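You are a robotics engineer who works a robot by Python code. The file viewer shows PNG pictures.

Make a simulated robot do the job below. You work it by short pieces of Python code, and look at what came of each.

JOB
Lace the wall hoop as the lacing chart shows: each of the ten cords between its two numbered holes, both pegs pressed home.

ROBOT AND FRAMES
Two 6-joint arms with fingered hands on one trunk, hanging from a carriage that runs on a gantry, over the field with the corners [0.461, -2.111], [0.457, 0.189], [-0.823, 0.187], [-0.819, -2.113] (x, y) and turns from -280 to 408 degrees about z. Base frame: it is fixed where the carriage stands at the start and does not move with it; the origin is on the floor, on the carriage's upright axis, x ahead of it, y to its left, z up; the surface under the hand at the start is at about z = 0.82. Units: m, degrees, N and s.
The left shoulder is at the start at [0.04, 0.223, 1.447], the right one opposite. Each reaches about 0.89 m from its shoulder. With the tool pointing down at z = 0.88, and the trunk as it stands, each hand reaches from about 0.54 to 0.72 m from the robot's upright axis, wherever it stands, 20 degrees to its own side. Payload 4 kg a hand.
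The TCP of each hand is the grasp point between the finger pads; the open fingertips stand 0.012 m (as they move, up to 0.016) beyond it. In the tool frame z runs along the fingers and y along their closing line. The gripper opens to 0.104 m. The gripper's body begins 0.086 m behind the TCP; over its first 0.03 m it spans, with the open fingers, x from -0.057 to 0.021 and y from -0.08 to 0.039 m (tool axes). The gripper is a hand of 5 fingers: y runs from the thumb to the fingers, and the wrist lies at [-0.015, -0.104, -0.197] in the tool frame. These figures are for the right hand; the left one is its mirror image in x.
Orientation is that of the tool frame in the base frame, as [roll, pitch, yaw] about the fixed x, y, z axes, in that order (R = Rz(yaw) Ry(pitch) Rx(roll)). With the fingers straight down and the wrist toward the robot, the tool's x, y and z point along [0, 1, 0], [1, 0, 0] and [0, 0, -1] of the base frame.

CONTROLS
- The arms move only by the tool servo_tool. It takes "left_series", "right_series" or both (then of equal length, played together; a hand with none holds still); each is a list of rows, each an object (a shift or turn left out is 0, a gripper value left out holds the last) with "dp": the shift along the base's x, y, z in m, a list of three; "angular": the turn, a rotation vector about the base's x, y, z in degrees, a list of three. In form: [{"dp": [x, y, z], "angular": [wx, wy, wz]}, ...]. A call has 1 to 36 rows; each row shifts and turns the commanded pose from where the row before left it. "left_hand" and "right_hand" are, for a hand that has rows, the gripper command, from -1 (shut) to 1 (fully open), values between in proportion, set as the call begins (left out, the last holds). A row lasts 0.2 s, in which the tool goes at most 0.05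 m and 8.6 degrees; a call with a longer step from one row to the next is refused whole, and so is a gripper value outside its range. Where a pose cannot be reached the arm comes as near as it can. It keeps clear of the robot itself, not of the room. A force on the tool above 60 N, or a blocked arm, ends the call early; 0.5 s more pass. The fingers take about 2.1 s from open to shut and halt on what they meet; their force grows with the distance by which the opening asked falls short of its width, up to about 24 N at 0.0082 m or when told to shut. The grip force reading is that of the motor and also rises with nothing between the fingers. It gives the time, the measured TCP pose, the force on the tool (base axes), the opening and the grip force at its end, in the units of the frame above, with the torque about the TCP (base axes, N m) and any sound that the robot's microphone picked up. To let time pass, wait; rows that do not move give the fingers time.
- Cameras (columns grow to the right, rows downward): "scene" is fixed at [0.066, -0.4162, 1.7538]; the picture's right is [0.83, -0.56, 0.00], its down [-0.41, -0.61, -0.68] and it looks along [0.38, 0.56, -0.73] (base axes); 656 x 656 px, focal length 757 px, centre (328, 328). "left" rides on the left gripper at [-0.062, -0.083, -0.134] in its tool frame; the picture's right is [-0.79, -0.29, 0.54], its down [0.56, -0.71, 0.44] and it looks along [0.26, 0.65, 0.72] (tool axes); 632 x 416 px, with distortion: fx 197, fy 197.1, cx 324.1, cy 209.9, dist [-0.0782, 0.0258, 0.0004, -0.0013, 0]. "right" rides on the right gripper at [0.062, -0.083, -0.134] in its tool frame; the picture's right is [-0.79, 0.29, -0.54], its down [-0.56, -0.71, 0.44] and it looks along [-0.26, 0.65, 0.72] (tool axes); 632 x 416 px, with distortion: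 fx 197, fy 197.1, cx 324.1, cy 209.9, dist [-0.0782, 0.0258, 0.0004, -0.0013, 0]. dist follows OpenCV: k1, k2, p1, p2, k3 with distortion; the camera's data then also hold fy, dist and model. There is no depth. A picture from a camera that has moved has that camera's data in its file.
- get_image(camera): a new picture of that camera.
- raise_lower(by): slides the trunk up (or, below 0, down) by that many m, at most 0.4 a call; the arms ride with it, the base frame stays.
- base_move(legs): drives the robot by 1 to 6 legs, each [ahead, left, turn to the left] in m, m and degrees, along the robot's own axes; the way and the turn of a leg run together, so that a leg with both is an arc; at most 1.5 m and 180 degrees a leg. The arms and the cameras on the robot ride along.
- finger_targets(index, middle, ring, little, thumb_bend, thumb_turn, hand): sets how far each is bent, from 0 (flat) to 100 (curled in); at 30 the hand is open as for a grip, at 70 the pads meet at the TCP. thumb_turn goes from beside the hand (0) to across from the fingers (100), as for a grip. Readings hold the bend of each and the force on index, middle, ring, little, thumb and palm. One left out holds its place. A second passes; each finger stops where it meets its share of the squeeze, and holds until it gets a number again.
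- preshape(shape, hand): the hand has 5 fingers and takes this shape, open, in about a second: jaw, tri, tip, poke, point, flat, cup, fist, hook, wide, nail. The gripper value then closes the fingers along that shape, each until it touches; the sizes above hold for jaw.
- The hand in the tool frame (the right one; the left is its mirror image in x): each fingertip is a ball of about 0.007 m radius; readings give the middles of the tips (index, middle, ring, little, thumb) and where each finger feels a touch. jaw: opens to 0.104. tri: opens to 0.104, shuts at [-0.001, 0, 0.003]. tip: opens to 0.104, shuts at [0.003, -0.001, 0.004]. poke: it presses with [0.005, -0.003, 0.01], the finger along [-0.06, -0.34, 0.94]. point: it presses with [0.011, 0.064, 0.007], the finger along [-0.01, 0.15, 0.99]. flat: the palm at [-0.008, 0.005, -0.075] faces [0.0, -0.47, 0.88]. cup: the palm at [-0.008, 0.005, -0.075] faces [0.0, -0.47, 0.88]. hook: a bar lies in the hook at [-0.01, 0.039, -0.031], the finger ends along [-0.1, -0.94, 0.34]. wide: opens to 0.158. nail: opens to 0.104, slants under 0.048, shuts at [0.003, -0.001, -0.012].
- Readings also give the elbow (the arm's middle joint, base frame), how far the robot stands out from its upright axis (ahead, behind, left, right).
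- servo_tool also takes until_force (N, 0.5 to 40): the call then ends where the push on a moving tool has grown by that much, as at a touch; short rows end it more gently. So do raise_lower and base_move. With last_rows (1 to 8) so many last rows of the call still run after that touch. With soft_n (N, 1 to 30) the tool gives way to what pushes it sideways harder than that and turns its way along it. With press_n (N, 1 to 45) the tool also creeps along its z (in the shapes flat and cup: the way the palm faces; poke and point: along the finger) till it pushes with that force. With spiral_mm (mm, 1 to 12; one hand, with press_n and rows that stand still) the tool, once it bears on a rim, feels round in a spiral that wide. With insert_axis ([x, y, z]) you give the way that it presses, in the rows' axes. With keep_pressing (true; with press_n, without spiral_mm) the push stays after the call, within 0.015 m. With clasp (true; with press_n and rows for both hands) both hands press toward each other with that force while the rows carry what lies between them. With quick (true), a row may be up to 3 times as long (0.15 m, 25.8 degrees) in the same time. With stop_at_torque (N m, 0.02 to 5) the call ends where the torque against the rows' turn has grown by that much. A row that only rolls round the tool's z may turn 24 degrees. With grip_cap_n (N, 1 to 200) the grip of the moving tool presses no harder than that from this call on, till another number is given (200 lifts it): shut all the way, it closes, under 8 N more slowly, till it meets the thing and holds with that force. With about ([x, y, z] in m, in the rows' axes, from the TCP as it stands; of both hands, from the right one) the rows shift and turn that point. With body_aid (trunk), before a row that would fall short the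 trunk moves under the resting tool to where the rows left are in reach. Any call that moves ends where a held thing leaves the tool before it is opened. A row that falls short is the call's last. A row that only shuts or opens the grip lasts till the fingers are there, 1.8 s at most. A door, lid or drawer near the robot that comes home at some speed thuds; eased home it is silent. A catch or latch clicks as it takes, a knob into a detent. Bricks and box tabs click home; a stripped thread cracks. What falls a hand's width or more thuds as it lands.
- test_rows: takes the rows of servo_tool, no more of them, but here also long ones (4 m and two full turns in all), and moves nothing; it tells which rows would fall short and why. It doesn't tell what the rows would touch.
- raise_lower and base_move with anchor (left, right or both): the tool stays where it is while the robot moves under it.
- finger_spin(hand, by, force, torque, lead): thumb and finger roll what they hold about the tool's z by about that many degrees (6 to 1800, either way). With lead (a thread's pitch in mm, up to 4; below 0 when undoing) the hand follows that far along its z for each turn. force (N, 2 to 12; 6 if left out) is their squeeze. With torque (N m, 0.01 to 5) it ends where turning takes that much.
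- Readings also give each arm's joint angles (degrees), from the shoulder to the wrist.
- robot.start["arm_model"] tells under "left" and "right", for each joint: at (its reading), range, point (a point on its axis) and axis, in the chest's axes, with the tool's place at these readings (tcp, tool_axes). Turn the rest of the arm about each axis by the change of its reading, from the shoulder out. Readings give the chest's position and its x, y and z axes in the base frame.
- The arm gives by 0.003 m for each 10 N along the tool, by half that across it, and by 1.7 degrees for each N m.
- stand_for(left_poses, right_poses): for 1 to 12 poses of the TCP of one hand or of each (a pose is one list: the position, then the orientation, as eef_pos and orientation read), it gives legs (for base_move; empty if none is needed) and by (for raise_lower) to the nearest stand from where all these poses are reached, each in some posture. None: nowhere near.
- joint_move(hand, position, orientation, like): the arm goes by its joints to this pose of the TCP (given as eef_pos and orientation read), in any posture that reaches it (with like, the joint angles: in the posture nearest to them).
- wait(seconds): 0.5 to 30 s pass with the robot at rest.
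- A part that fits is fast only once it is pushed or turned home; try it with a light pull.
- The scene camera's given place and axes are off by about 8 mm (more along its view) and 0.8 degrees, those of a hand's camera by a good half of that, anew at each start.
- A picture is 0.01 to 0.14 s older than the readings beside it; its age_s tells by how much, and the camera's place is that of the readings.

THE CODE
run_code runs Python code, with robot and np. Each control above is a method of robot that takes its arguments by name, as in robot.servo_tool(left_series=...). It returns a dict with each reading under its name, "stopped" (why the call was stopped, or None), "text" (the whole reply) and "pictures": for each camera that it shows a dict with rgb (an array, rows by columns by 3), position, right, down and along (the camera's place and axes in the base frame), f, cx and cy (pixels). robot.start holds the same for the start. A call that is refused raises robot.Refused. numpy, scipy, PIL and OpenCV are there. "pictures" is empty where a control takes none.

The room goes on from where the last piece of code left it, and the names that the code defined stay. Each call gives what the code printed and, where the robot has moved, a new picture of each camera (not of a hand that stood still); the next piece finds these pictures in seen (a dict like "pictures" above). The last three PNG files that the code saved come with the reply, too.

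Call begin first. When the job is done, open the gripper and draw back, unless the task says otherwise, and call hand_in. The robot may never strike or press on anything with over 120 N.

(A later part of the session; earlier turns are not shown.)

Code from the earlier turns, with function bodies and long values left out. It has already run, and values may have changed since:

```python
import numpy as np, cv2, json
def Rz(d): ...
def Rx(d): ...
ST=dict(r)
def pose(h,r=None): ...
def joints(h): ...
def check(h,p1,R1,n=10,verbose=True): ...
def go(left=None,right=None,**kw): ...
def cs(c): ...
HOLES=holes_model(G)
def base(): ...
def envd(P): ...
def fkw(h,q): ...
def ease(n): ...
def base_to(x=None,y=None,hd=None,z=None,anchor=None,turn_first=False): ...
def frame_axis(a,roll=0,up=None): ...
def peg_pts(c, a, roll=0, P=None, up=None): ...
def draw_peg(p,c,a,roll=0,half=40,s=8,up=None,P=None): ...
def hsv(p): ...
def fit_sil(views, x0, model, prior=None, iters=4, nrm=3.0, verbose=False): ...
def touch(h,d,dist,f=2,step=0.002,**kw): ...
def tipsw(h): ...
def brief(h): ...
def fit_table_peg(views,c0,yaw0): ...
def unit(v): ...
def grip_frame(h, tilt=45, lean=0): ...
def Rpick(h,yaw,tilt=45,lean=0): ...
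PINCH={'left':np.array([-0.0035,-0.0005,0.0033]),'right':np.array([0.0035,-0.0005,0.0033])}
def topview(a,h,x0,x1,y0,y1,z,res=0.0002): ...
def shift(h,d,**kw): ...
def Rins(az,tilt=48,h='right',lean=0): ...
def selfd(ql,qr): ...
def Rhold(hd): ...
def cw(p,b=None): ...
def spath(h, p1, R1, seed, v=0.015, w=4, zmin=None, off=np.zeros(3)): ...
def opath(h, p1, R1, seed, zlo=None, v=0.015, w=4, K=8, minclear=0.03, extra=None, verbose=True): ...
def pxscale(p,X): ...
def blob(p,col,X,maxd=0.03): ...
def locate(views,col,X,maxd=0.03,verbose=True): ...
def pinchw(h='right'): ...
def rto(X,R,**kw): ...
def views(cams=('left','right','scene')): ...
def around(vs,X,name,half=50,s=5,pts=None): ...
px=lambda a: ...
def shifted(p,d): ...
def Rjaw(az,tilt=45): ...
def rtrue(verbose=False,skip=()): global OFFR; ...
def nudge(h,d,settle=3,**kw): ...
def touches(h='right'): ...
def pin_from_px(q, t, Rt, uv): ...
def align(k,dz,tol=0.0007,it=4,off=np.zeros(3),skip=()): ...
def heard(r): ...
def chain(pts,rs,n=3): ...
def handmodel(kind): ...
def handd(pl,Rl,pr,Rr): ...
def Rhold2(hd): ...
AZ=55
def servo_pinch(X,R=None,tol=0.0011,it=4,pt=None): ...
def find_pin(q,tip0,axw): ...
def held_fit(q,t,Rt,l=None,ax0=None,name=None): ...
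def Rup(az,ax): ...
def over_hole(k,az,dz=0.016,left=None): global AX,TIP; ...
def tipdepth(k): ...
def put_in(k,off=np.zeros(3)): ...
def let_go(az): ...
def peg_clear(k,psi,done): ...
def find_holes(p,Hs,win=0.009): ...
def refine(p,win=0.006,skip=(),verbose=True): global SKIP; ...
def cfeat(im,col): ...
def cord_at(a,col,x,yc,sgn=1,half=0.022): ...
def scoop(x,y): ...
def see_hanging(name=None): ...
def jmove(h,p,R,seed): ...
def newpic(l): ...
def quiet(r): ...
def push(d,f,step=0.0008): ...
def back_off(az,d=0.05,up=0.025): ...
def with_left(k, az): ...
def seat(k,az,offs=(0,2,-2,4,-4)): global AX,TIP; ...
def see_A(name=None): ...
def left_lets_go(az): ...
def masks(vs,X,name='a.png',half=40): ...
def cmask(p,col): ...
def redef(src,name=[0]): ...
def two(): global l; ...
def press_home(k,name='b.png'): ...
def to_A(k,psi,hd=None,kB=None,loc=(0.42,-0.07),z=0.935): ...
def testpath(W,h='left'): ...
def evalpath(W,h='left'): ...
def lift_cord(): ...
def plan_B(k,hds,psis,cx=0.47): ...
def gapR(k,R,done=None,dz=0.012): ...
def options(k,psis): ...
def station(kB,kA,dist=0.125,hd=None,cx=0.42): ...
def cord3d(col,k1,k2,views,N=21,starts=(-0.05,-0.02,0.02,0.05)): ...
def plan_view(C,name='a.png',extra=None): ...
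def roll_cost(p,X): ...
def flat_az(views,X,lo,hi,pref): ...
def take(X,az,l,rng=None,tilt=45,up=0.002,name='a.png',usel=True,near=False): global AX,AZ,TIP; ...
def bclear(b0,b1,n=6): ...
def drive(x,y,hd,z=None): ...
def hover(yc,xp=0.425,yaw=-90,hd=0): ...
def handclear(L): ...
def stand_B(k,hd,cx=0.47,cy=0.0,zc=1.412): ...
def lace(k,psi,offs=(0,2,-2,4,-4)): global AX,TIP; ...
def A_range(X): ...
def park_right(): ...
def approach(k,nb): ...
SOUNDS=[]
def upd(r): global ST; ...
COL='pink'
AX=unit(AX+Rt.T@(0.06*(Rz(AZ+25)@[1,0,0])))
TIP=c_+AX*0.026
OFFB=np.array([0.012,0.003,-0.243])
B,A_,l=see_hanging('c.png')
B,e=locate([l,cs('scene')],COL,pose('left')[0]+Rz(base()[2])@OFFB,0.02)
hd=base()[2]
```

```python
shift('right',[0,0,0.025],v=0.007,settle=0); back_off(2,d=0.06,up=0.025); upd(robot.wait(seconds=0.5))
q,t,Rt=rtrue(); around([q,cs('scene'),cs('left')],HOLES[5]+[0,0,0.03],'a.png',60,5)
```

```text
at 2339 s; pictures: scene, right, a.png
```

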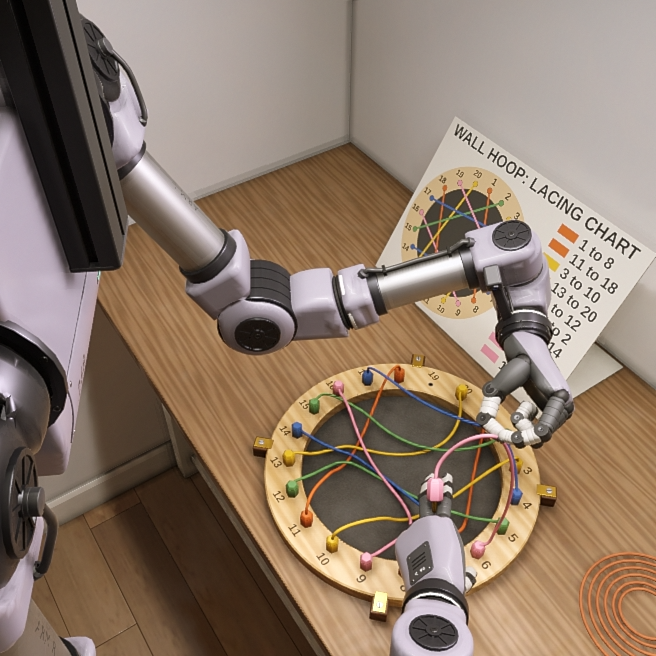

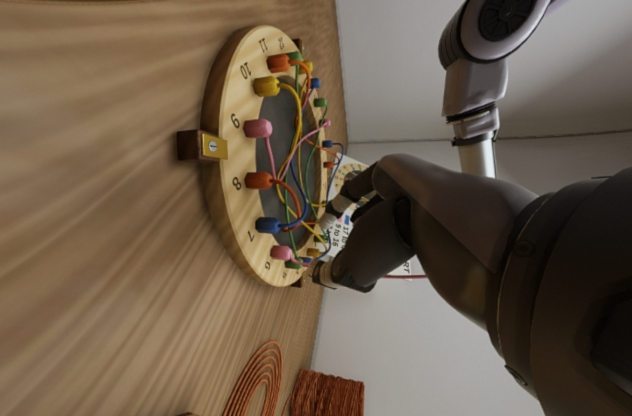

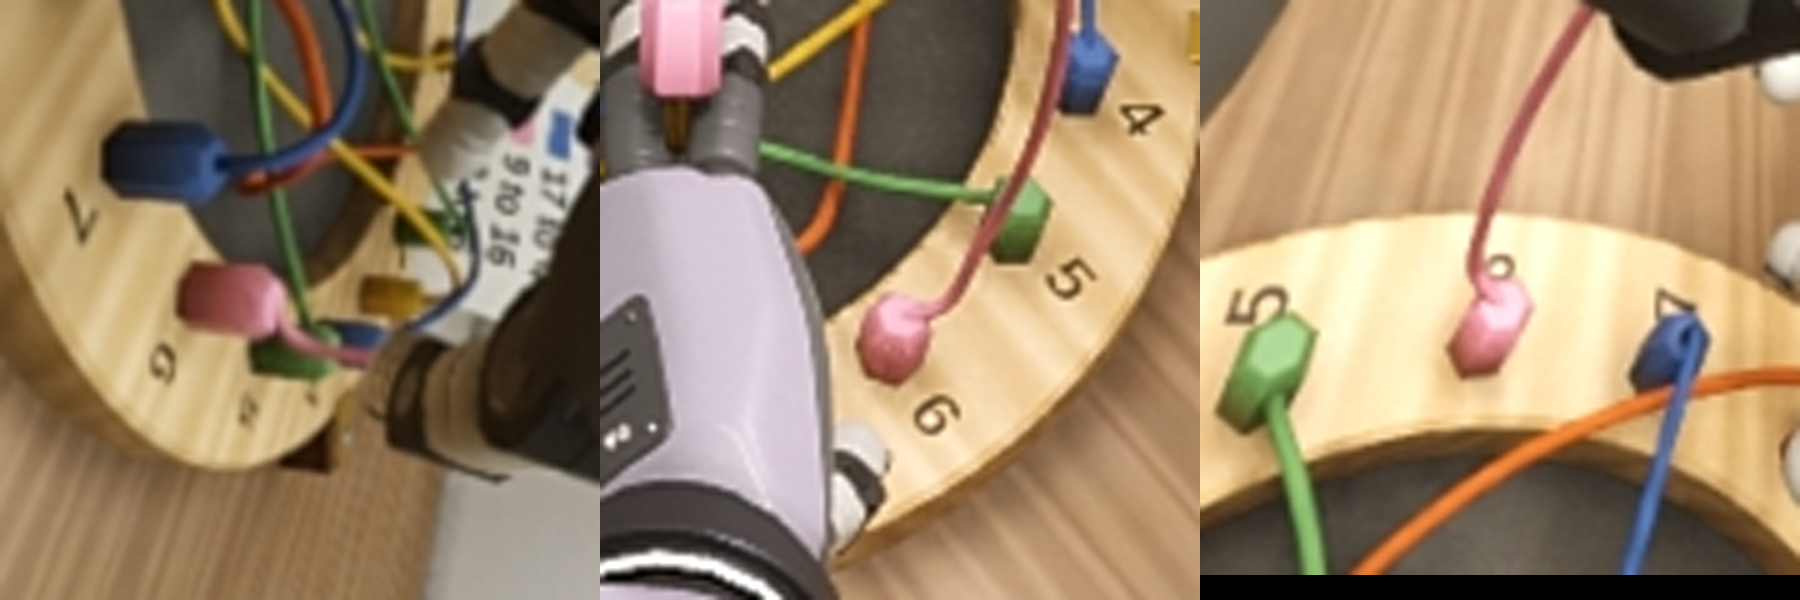

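```python
p,R=pose('right'); go(right=(p+[0.0,-0.075,0.0],R),v=0.006); upd(robot.wait(seconds=1.5)); print(ST['left_mean force'],ST['right_mean force'])
```

```text
[-0.05, 0.02, 0.05] [0.08, -0.07, -0.17]
at 2344 s; pictures: scene, right
```

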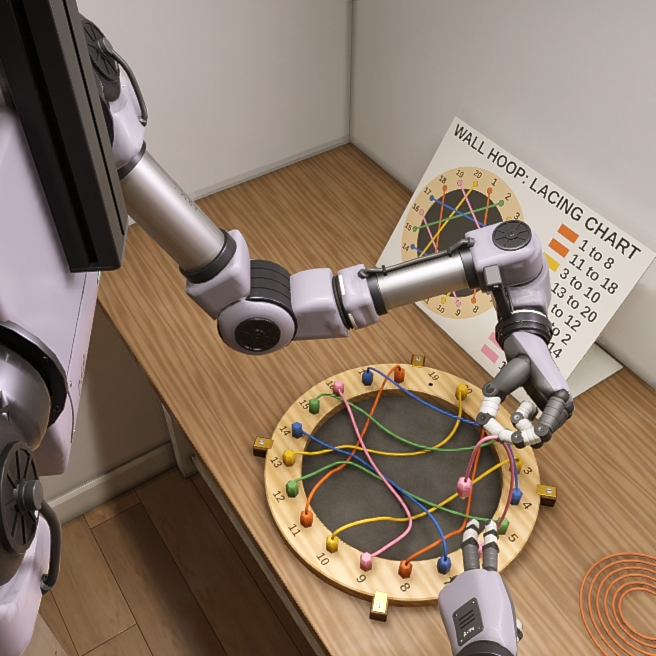

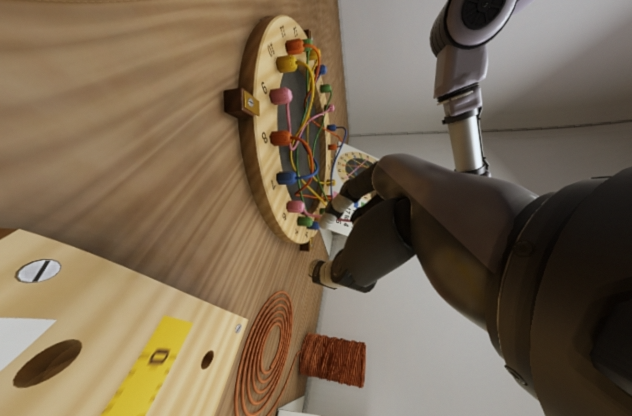

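```python
station(6,19,hd=-5)
A_,l,n=see_A('c.png')
```

```text
OFF right [-0.0016 -0.0025 -0.0008] [-0.1 -0.1 -0.1] []
   via [  0.114   0.007 -28.3  ] clear 0.057 chart cord span 0.071
   via [ 0.114  0.007 -5.   ] clear 0.077 chart cord span 0.122
   via [ 0.066  0.086 -5.   ] clear 0.122 chart cord span 0.182
base [ 0.115   0.0099 -4.3     1.4149]
  left [ 0.5324 -0.0234  1.0346] [  17.   -4.   84.   78. -101.  -10.]
  A [ 0.5137 -0.0102  0.9438] offset [-0.0197  0.0117 -0.0908] [('left', 0.1), ('scene', 0.1)]
at 2356 s; pictures: scene, right, left, c.png
```

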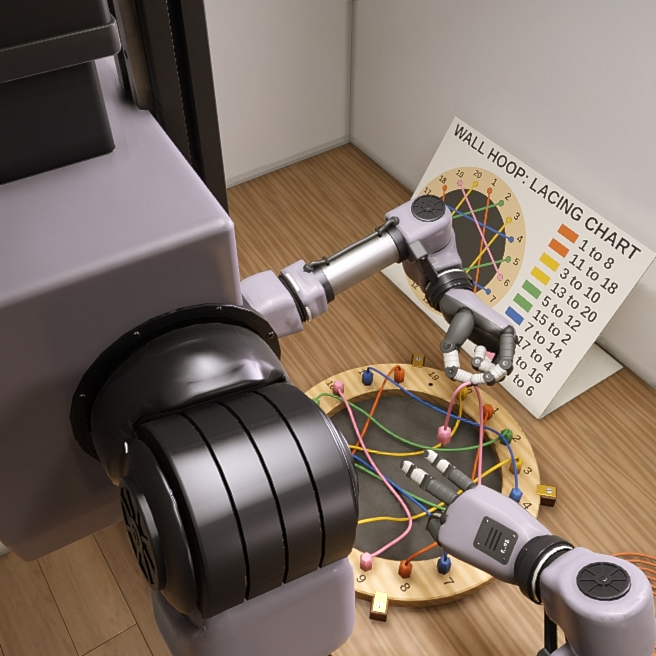

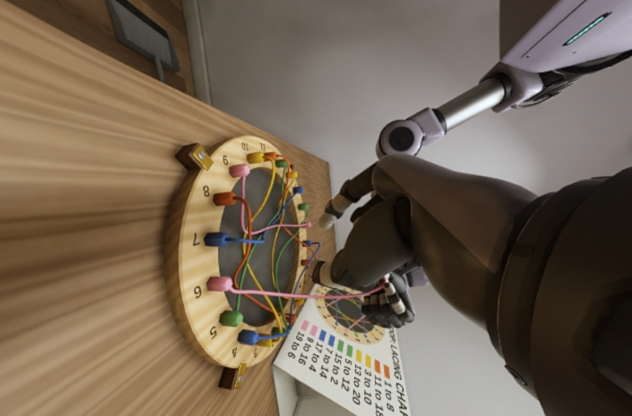

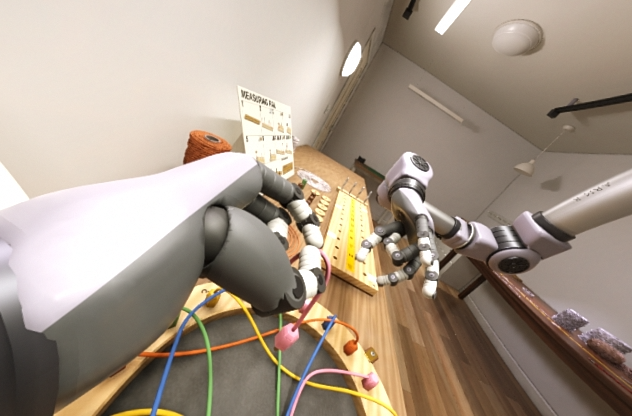

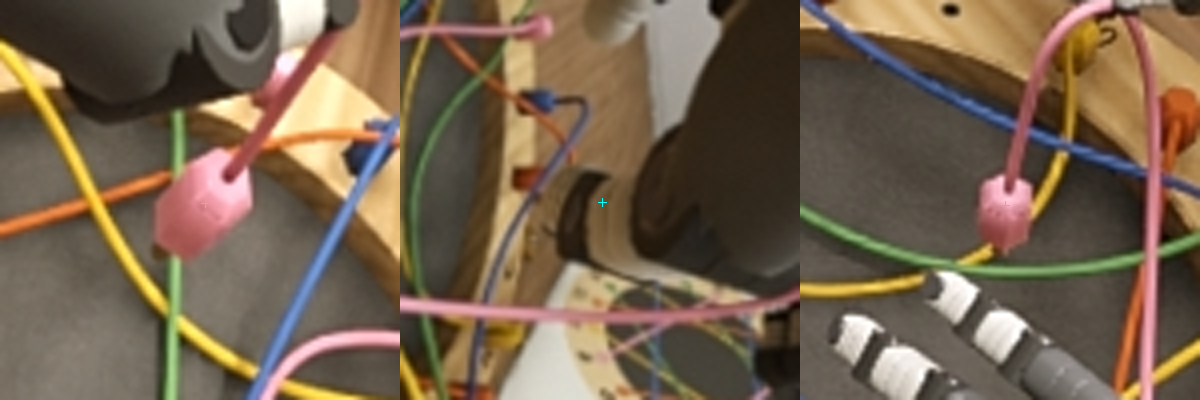

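```python
rng=A_range(A_)
take(A_,38,l,rng=rng,up=0.003)
for psi in (-15,-10,-5,0,5,10): print(psi,round(gapR(19,Rup(psi,AX),dz=0.02),4))
```

```text
open directions [33. 36. 39. 42. 45. 48. 51. 54. 57. 60. 63. 66. 69. 72.]
  peg [ 0.5127 -0.0117  0.942 ] moved mm [-1.  -1.5 -1.8] [('left', 382), ('right', 402)]
   left [1.48 2.14 2.68 3.57 3.24 2.7  1.82 1.48 1.37 1.33 1.05 1.  ]
   right [1.   1.57 1.85 2.33 2.78 3.12 3.01 2.66 2.34 1.59 1.15 1.06]
   corner at 55 -> approach 49.7
  peg [ 0.5126 -0.0117  0.9422] moved mm [-0.1 -0.   0.1] [('left', 385), ('right', 432)]
  hand gap 0.015
  servo err mm [-0.5 -0.3  0.8] steps 2
  peg off by px 1.210940118150061
  grip [12.5, 0.1, 0.0, 0.0, 12.5, 0.0] [0.006, 0.0115, 0.0016] [-0.0007, -0.0124, 0.0042] 0.0098
  held: pin score 0.64 edges [17, 20] cost 0.35 axis [ 0.003  0.074 -0.997] grip-centre mm [ 1.9 -0.7  3. ]
-15 0.0147
-10 0.0123
-5 0.0103
0 0.0082
5 0.0063
10 0.0049
at 2376 s; pictures: scene, right, a.png
```

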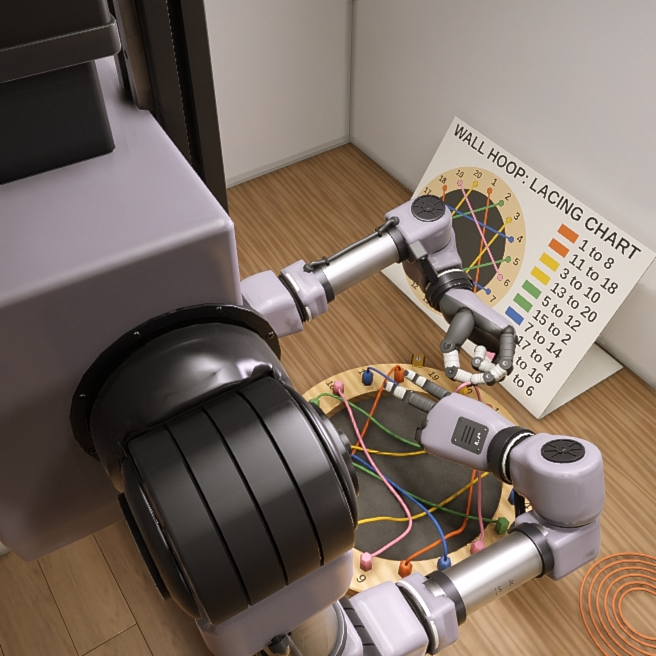

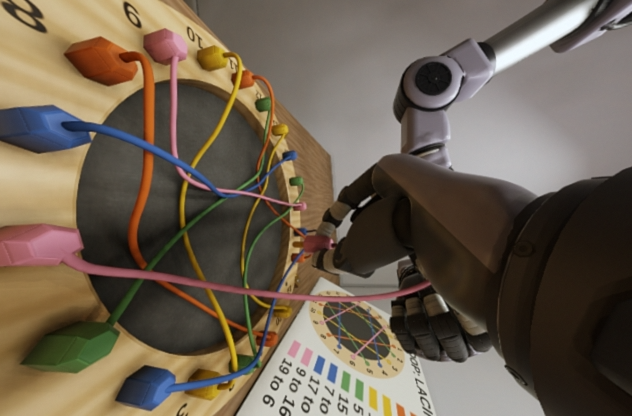

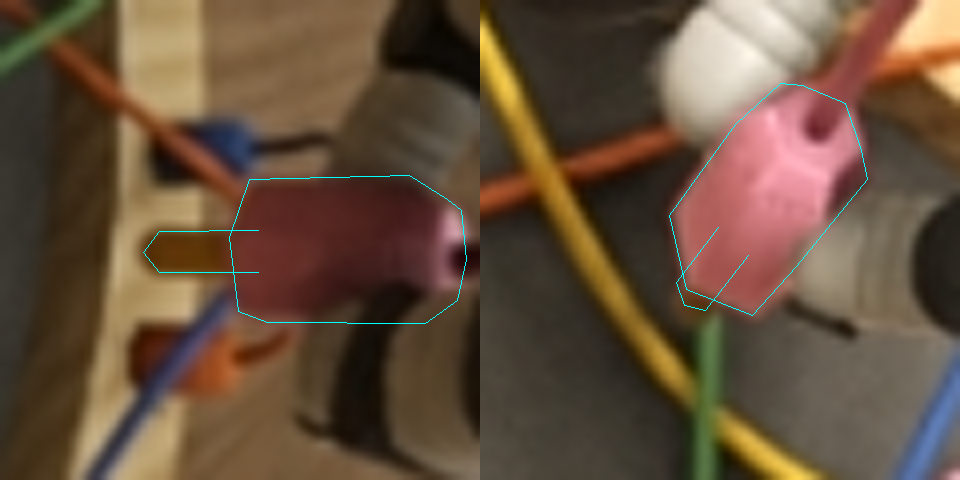

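```python
print(base(), AZ, COL)
s=robot.get_image(camera='scene')
from PIL import Image
Image.fromarray(s['pictures']['scene']['rgb']).resize((1312,1312),Image.LANCZOS).save('/tmp/sc.png')
```

```text
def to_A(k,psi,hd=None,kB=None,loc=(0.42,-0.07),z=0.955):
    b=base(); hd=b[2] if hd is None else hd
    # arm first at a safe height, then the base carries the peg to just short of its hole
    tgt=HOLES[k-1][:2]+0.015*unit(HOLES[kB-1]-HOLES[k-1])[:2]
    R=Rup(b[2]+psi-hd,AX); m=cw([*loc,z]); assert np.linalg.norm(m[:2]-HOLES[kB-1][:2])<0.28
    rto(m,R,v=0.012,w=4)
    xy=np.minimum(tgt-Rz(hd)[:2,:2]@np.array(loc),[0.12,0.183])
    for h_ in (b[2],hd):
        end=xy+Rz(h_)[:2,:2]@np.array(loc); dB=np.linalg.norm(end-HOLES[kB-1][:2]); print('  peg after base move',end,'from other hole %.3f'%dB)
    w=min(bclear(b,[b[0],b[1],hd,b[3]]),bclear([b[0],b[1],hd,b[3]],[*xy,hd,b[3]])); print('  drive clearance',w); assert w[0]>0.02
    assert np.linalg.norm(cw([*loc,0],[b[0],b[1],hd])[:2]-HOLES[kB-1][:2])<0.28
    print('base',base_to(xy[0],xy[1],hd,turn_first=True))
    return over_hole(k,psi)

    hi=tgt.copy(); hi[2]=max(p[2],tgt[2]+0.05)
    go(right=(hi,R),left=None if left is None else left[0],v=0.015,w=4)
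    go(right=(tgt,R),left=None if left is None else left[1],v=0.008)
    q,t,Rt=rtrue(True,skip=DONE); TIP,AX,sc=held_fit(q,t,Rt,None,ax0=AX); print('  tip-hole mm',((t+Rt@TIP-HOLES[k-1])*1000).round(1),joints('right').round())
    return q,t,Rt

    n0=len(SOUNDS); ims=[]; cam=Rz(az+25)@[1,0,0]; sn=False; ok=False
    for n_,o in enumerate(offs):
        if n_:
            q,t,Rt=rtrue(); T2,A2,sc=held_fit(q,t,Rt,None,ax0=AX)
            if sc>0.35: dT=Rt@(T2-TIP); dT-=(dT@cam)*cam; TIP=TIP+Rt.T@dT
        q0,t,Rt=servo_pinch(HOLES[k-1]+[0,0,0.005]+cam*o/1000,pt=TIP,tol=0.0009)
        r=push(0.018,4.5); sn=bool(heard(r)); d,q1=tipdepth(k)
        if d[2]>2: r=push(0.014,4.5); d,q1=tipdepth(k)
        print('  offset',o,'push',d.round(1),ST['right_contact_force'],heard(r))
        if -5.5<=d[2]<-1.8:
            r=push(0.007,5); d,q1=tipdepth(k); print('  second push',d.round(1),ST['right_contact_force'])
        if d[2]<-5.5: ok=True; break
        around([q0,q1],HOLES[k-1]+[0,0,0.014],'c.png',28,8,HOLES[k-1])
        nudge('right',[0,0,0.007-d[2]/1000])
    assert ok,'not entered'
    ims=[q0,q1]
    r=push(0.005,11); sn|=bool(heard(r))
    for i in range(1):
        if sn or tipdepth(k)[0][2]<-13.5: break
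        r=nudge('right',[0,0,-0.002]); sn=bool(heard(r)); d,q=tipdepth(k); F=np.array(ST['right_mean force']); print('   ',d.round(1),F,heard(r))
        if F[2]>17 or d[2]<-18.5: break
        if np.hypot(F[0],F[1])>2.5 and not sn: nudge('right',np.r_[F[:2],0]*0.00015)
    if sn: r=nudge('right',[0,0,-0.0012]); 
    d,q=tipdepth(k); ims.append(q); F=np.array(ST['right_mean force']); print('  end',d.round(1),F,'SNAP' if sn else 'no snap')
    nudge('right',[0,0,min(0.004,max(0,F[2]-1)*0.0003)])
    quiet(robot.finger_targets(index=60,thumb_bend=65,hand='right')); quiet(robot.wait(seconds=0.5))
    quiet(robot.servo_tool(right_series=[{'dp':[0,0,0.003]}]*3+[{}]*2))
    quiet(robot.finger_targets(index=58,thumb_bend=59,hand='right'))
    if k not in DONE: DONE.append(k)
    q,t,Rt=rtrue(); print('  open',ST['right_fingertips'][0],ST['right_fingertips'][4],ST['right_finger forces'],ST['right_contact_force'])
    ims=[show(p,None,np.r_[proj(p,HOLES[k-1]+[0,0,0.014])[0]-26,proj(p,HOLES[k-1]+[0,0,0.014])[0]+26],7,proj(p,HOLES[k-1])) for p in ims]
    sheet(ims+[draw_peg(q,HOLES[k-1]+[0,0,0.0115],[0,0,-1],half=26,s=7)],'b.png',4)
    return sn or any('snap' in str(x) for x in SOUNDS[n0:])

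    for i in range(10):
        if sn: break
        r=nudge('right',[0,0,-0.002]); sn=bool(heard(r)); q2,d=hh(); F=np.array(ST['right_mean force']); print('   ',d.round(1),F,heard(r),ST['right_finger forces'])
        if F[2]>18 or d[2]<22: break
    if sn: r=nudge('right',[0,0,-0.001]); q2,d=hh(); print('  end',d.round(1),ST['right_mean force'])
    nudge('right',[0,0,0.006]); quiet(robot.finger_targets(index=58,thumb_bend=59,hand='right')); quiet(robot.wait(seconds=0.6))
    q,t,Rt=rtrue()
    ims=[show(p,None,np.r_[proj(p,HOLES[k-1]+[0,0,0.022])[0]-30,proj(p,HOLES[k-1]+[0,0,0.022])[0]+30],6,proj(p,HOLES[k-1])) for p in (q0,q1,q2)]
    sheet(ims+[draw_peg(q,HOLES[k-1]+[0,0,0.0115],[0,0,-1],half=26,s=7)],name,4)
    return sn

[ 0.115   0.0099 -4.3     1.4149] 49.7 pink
at 2376 s; pictures: sc.png
```

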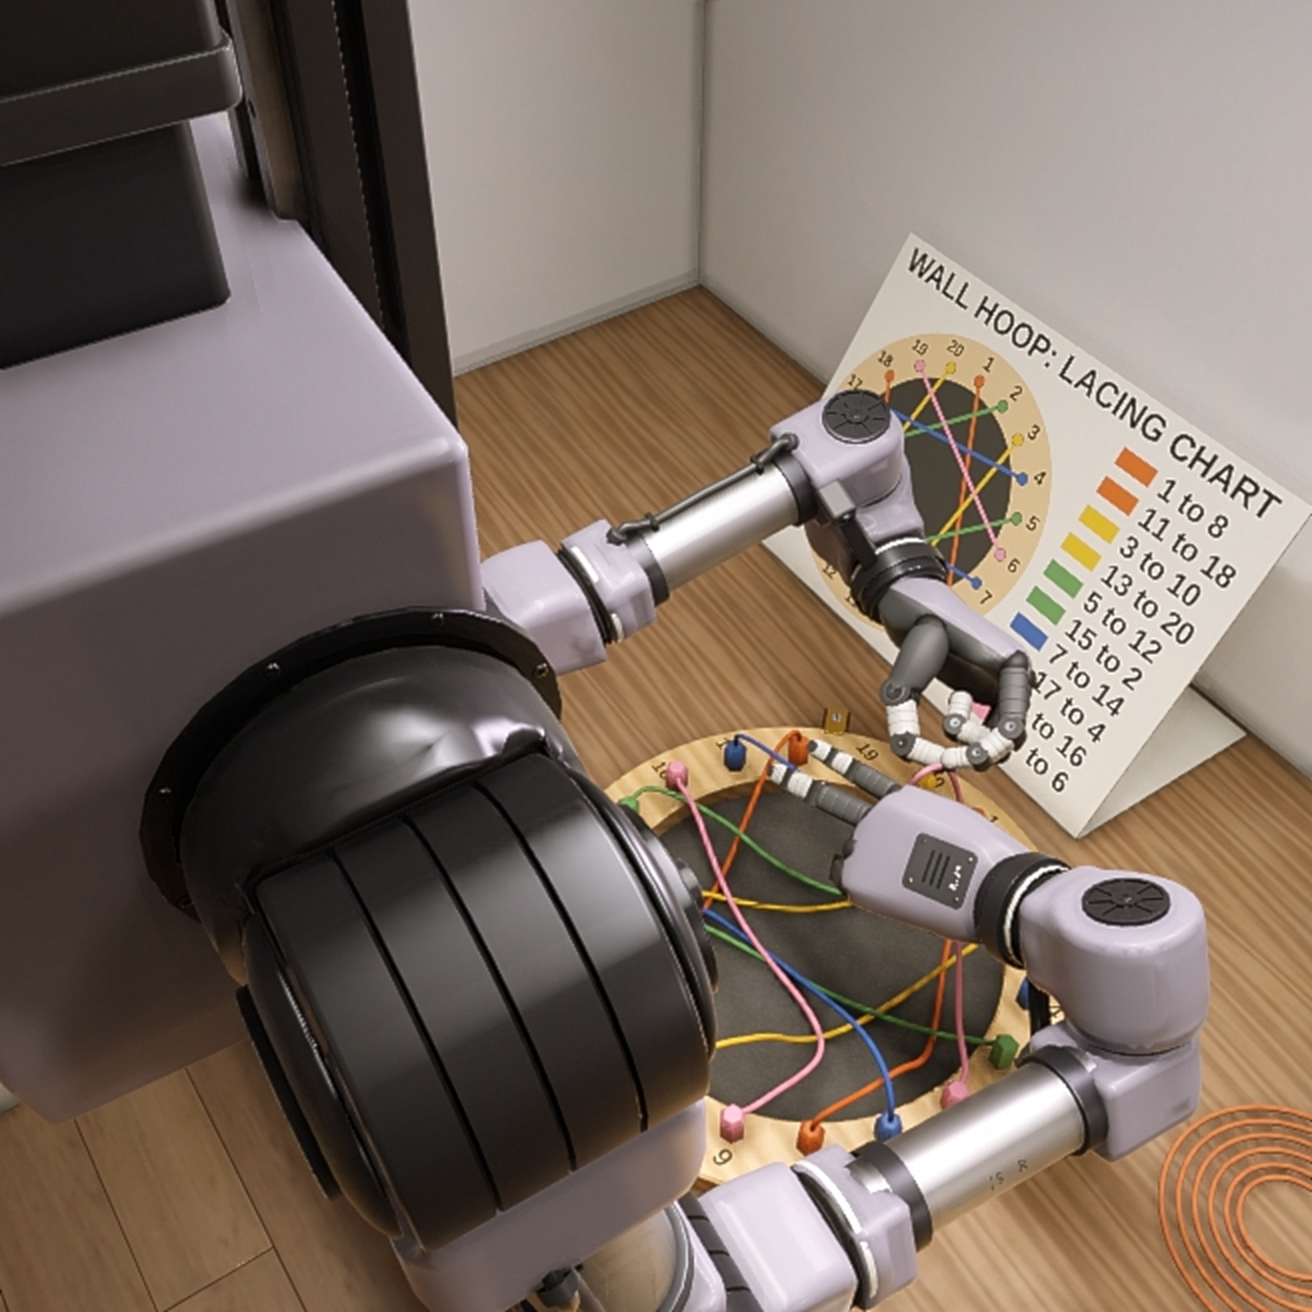

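```python
left_lets_go(AZ)
print(pose('left')[0],pose('right')[0],ST['right_finger forces'],joints('right').round())
```

```text
[0.5276 0.1786 1.0987] [ 0.4981 -0.0262  0.9547] [12.4, 0.0, 0.1, 0.0, 12.4, 0.0] [   2.   -0.   86. -118.   96.   35.]
at 2384 s; pictures: scene, right, left
```

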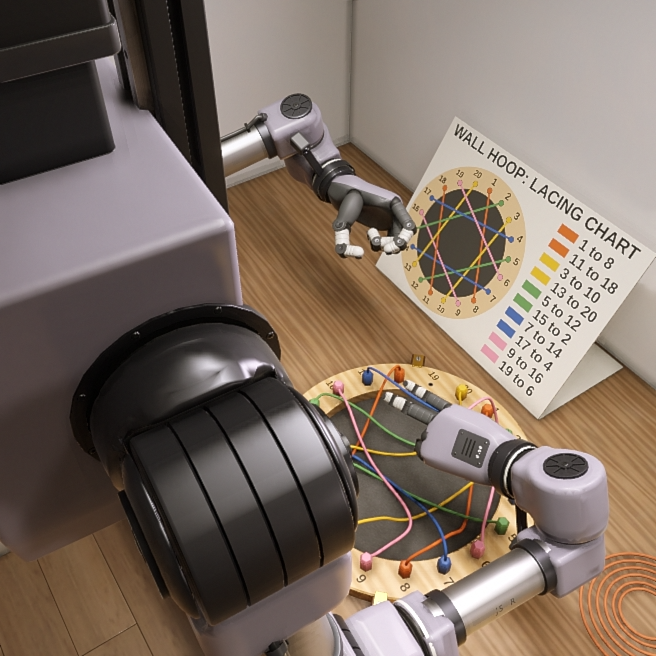

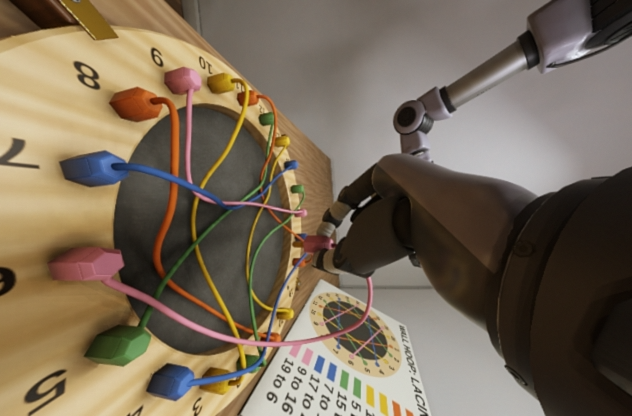

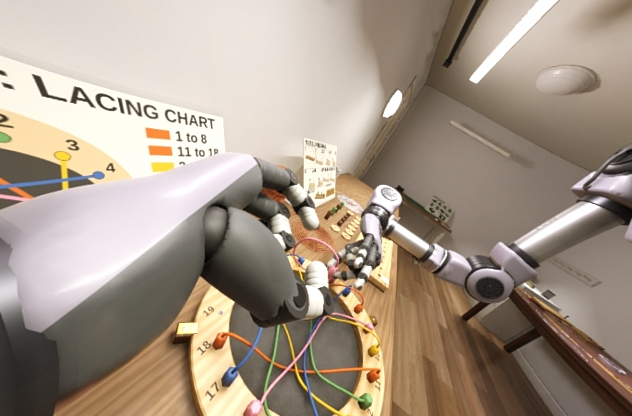

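```python
q,t,Rt=rtrue(True); T2,A2,sc=held_fit(q,t,Rt,None,ax0=AX); print(TIP,T2,AX,A2,sc)
b=base()
for loc in [(0.47,-0.11),(0.44,-0.09),(0.42,-0.07)]:
    R=Rup(b[2]-5-5,AX); m=cw([*loc,0.955]); print(loc,m,check('right',m-R@PINCH['right'],R), np.linalg.norm(m[:2]-HOLES[5][:2]))
print(HOLES[18],HOLES[5],np.linalg.norm(HOLES[18]-HOLES[5]))
print(bclear([0.12,0.183,5,b[3]],[0.12,0.183,5,b[3]]))
```

```text
  right holes [19] shift [ 0.6 -2.4 -1.4] res 0.00
  held: pin score 0.62 edges [18] cost 0.66 axis [ 0.018  0.07  -0.997] grip-centre mm [ 2.5 -0.9  3.6]
[ 0.0225 -0.0028  0.0242] [ 0.0231 -0.0027  0.0247] [ 0.6464 -0.1292  0.7519] [ 0.6385 -0.1413  0.7565] 0.6159128008732133
right ok q [  -9.    4.  104. -138.   48.   84.] margin 9 clear 0.123 hoop 17
(0.47, -0.11) [ 0.5754 -0.135   0.955 ] True 0.09298674238316049
right ok q [ -15.   -0.  108. -141.   48.   82.] margin 8 clear 0.123 hoop 17
(0.44, -0.09) [ 0.547  -0.1128  0.955 ] True 0.06687130983175373
right ok q [ -18.   -5.  111. -143.   48.   79.] margin 3 clear 0.123 hoop 17
(0.42, -0.07) [ 0.5286 -0.0914  0.955 ] True 0.060465203057627044
[0.6109 0.1225 0.8424] [ 0.4825 -0.1306  0.8424] 0.2838250616239077
(0.06379206009787845, 'wally', 10, 'left')
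at 2384 s; pictures: none, as the robot has not moved
```

```python
def pin(): 
    p,R=pose('right'); m=p+R@PINCH['right']; print('  pinch',m.round(3),'from 6: %.3f'%np.linalg.norm(m[:2]-HOLES[5][:2]),joints('right').round(),ST['right_finger forces']); return m
pin()
print(drive(0.12,0.03,5)); pin()
b=base(); rto(cw([0.425,-0.05,0.95]),Rup(20,AX),v=0.012,w=4); pin()
print(drive(0.12,0.10,5)); pin()
```

```text
pinch [ 0.498 -0.026  0.95 ] from 6: 0.106 [   2.   -0.   86. -118.   96.   35.] [12.4, 0.0, 0.1, 0.0, 12.4, 0.0]
  drive clearance (0.12122460584620677, 'hoop', 17, 'right') 
[0.118  0.0326 5.4    1.4156]
  pinch [0.502 0.058 0.95 ] from 6: 0.190 [   2.   -0.   86. -118.   96.   35.] [12.5, 0.0, 0.0, 0.1, 12.4, 0.0]
  pinch [0.547 0.021 0.95 ] from 6: 0.165 [ -10.   -0.  101. -127.   64.   60.] [12.4, 0.0, 0.1, 0.0, 12.4, 0.0]
  drive clearance (0.12540037524709757, 'hoop', 17, 'right') 
[0.1241 0.1025 5.6    1.4153]
  pinch [0.549 0.09  0.949] from 6: 0.231 [ -10.   -0.  101. -127.   64.   60.] [12.3, 0.0, 0.1, 0.0, 12.5, 0.0]
at 2390 s; pictures: scene, right, left
```

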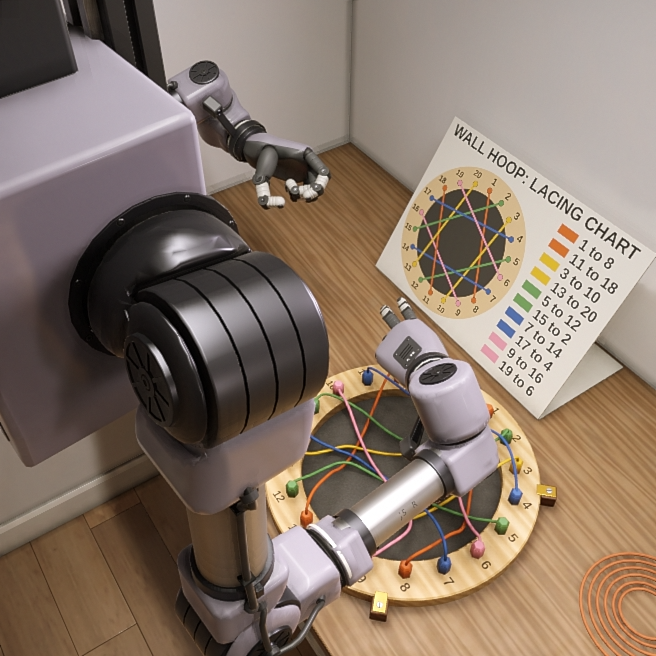

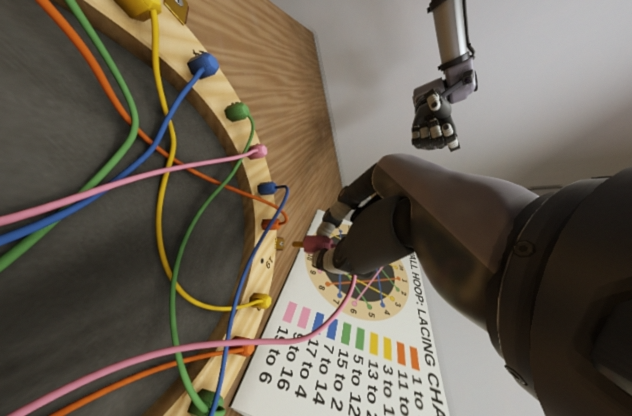

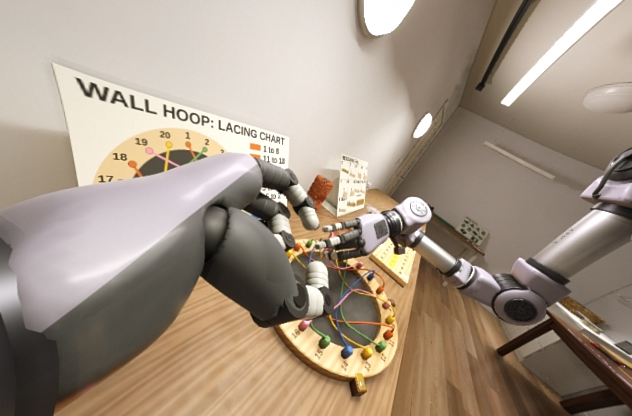

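```python
b=base(); rto(cw([0.45,-0.115,0.945]),Rup(-3,AX),v=0.012,w=4); pin()
print(drive(0.12,0.183,5.6)); pin()
options(19,[-10,-5,0,5])
print(ST['right_fingertips'])
```

```text
pinch [0.584 0.032 0.947] from 6: 0.192 [ -12.    4.  104. -134.   47.   79.] [12.4, 0.0, 0.1, 0.0, 12.4, 0.0]
  drive clearance (0.05950064964290673, 'wally', 10, 'left') 
[0.1185 0.1787 5.4    1.4155]
  pinch [0.579 0.11  0.947] from 6: 0.259 [ -12.    4.  104. -134.   47.   79.] [12.4, 0.1, 0.1, 0.0, 12.4, 0.1]
-10 True [  -7.   -2.   82. -129.   30.   66.] 6 gap 0.0074 clear 0.032 hoop
-5 True [  -6.   -1.   80. -124.   34.   60.] 7 gap 0.0046 clear 0.032 hoop
0 True [  -5.    1.   79. -120.   38.   55.] 9 gap 0.0022 clear 0.032 hoop
5 True [  -4.    2.   77. -117.   42.   51.] 10 gap 0.0004 clear 0.032 hoop
[[0.006, 0.0115, 0.0016], [-0.01, -0.0068, -0.0579], [-0.0341, 0.0856, -0.0129], [-0.0584, 0.0682, -0.0284], [0.0003, -0.013, 0.004]]
at 2394 s; pictures: scene, right, left
```

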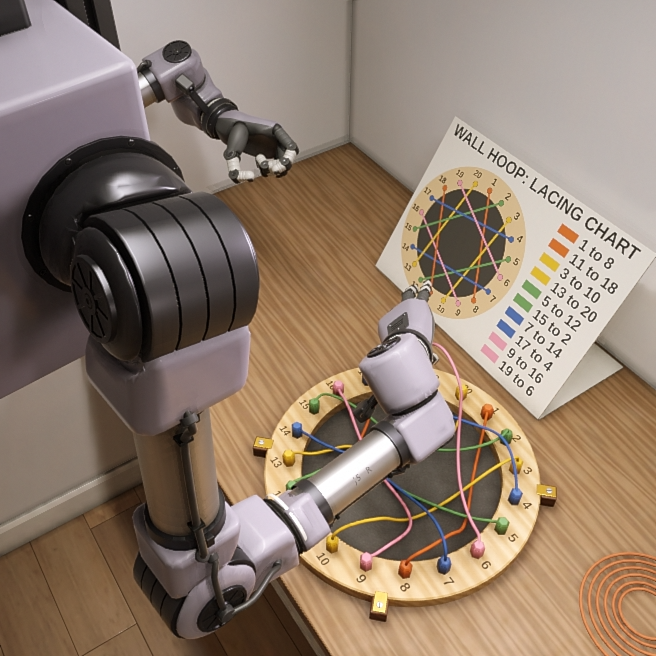

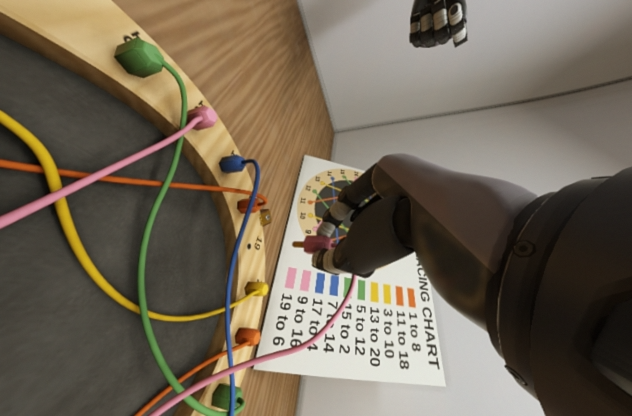

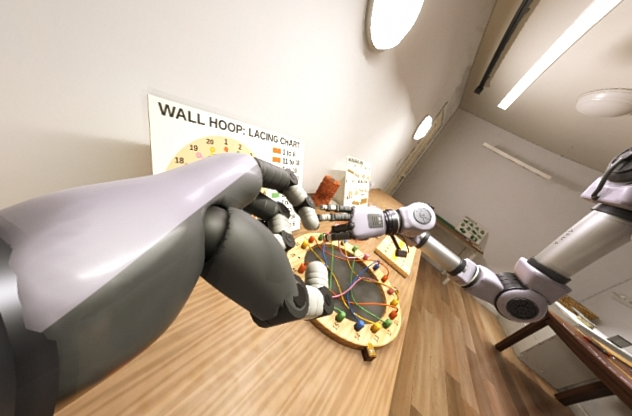

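```python
q,t,Rt=rtrue(True); T2,A2,sc=held_fit(q,t,Rt,None,ax0=AX); print(TIP,T2,AX,A2,sc)
if sc>0.4: TIP,AX=T2,A2
options(19,[-14,-12,-10,-8,-5])
for psi in(-12,-8):
    R=Rup(psi,AX); p=HOLES[18]-[0,0,0.014]-R@TIP
    P=np.array(ST['right_fingertips'])@R.T+p; print(psi,P.round(3),{k:v.round(3) for k,v in envd(P).items() if k in('chart','hoop','table')})
```

```text
  right holes [19] shift [ 0.9 -2.  -1.4] res 0.01
  held: pin score 0.50 edges [14] cost 0.12 axis [-0.01   0.032 -0.999] grip-centre mm [ 0.4 -1.1  2.9]
[ 0.0225 -0.0028  0.0242] [ 0.0228 -0.0027  0.0241] [ 0.6464 -0.1292  0.7519] [ 0.6638 -0.1035  0.7407] 0.496403332213669
-14 True [  -8.   -4.   83. -137.   27.   73.] 4 gap 0.0087 clear 0.033 hoop
-12 True [  -8.   -3.   83. -134.   28.   70.] 5 gap 0.0075 clear 0.033 hoop
-10 True [  -8.   -3.   82. -132.   30.   67.] 5 gap 0.0064 clear 0.033 hoop
-8 True [  -7.   -2.   82. -129.   31.   64.] 6 gap 0.0054 clear 0.033 hoop
-5 True [  -7.   -1.   81. -126.   33.   60.] 7 gap 0.0036 clear 0.033 hoop
-12 [[0.612 0.134 0.858]
 [0.578 0.121 0.91 ]
 [0.656 0.192 0.903]
 [0.656 0.171 0.929]
 [0.609 0.109 0.857]] {'table': array([0.037, 0.089, 0.082, 0.108, 0.036]), 'hoop': array([0.015, 0.067, 0.068, 0.088, 0.014]), 'chart': array([0.095, 0.145, 0.069, 0.077, 0.098])}
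-8 [[0.612 0.134 0.858]
 [0.578 0.119 0.91 ]
 [0.651 0.195 0.903]
 [0.652 0.174 0.929]
 [0.61  0.109 0.857]] {'table': array([0.037, 0.089, 0.082, 0.108, 0.036]), 'hoop': array([0.015, 0.067, 0.068, 0.088, 0.014]), 'chart': array([0.096, 0.145, 0.074, 0.08 , 0.097])}
at 2394 s; pictures: none, as the robot has not moved
```

```python
q,t,Rt=over_hole(19,-10)
print(ST['right_contact_force'],ST['right_finger forces'])
approach(19,[18,19,20])
```

```text
right no holes
  held: pin score 0.67 edges [15] cost 0.36 axis [ 0.034  0.013 -0.999] grip-centre mm [ 0.1 -1.2  4.2]
  tip-hole mm [ 2.6  2.1 12.6] [  -8.   -2.   89. -139.   34.   75.]
[-1.0, 0.3, -0.6] [12.3, 0.0, 0.0, 0.0, 12.4, 0.0]
  servo err mm [0.7 0.2 1.1] steps 3
  right no holes
  right holes [19] shift [ 1.1 -2.  -1.3] res 0.01
[-0.6 -0.9  5.5] [0.21, -0.11, 0.02]
at 2404 s; pictures: scene, right, a.png
```

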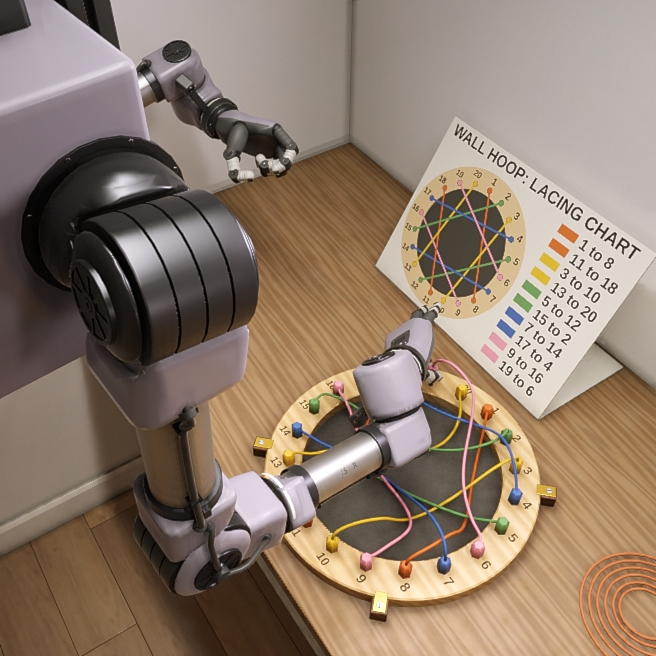

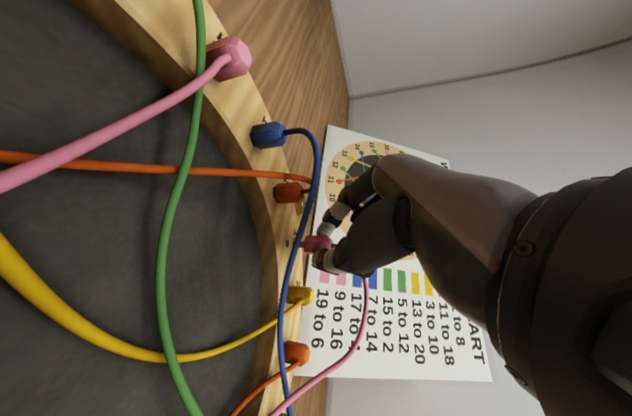

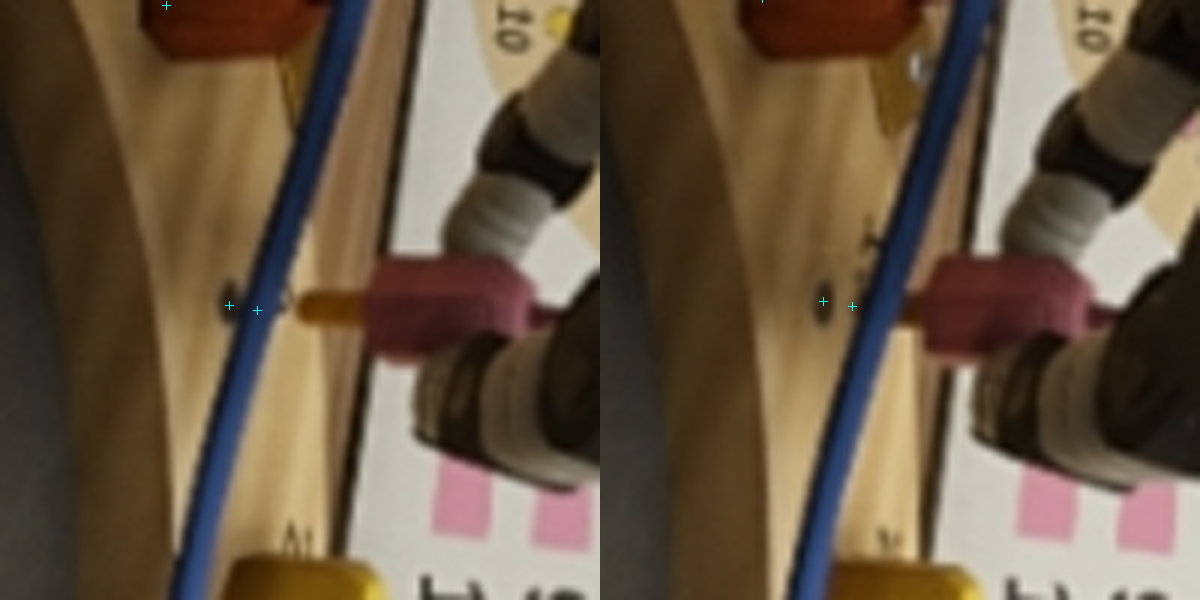

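```python
sn=seat(19,-10,(0,-2,2,-4,4))
print('snap' if sn else 'no snap', SOUNDS[-3:])
```

```text
servo err mm [ 1.1  0.6 -0.4] steps 3
  offset 0 push [ -0.2  -0.2 -10.1] [-0.4, 0.2, 1.0] []
    [  1.3   1.2 -15.3] [0.23 0.28 6.33] []
  end [  1.3   1.2 -15.3] [0.23 0.28 6.33] no snap
  open [0.0077, 0.0241, 0.0046] [0.0014, -0.0227, 0.0027] [0.1, 0.0, 0.0, 0.0, 0.1, 0.1] [-0.1, 0.1, 0.4]
no snap [(None, ['heard: snap']), (None, ['heard: snap']), (None, ['heard: snap'])]
at 2422 s; pictures: scene, right, b.png
```

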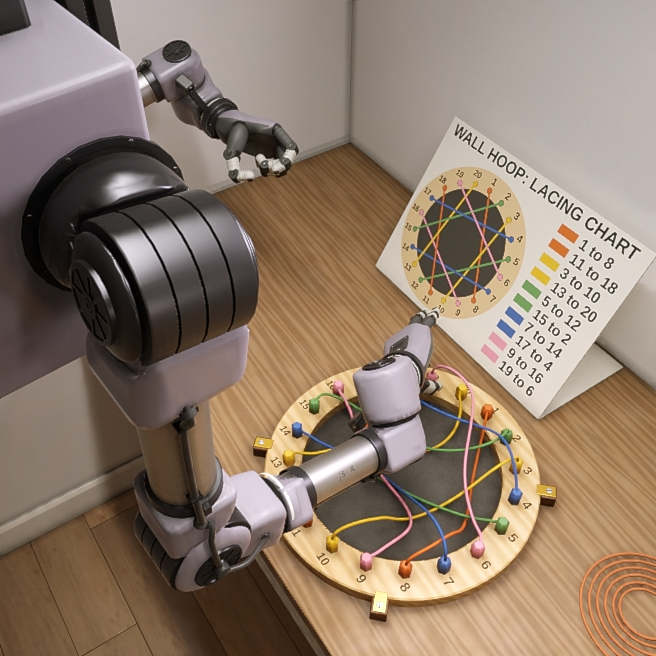

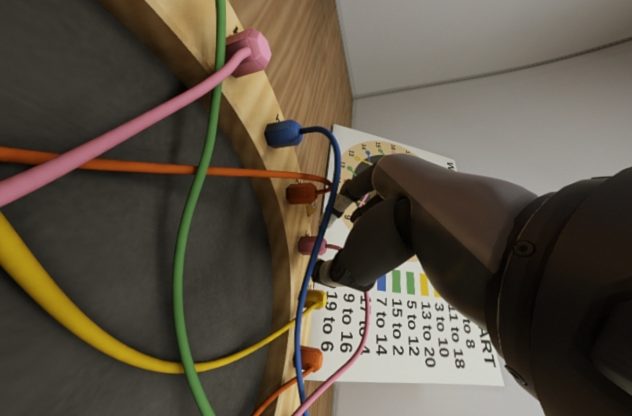

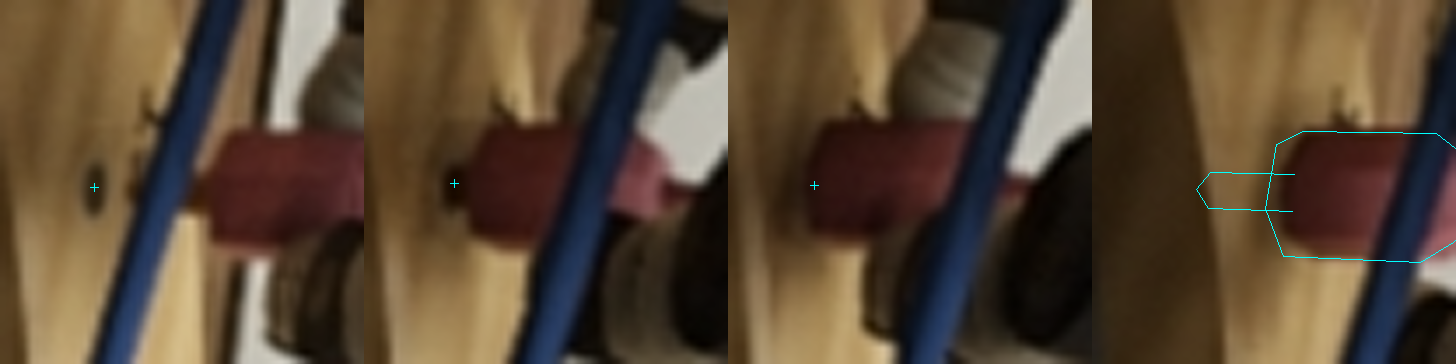

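```python
n0=len(SOUNDS)
sn=press_home(19,'a.png'); print('HOME' if sn else 'NOT HOME',SOUNDS[n0:])
```

```text
servo err mm [ 0.6  0.4 -0.8] steps 0
  closed [0.0058, 0.0036, 0.0007] [-0.0002, -0.0074, 0.003] [0.0, 0.0, 0.1, 0.0, 0.0, 0.0]
  push [-1.  -0.9 35.9] [0.4, 0.5, 2.4] []
    [ 0.5 -0.8 34.6] [-0.56  0.16  5.8 ] [] [0.0, 0.1, 0.0, 0.1, 0.1, 0.0]
   [sound] ['heard: snap']
    [ 1.  -1.7 33.5] [-0.62  0.25  6.26] ['heard: snap'] [0.1, 0.0, 0.1, 0.0, 0.0, 0.0]
  end [-0.6  0.1 32.6] [-0.39, 0.43, 6.94]
HOME [(None, ['heard: snap'])]
at 2435 s; pictures: scene, right, a.png
```

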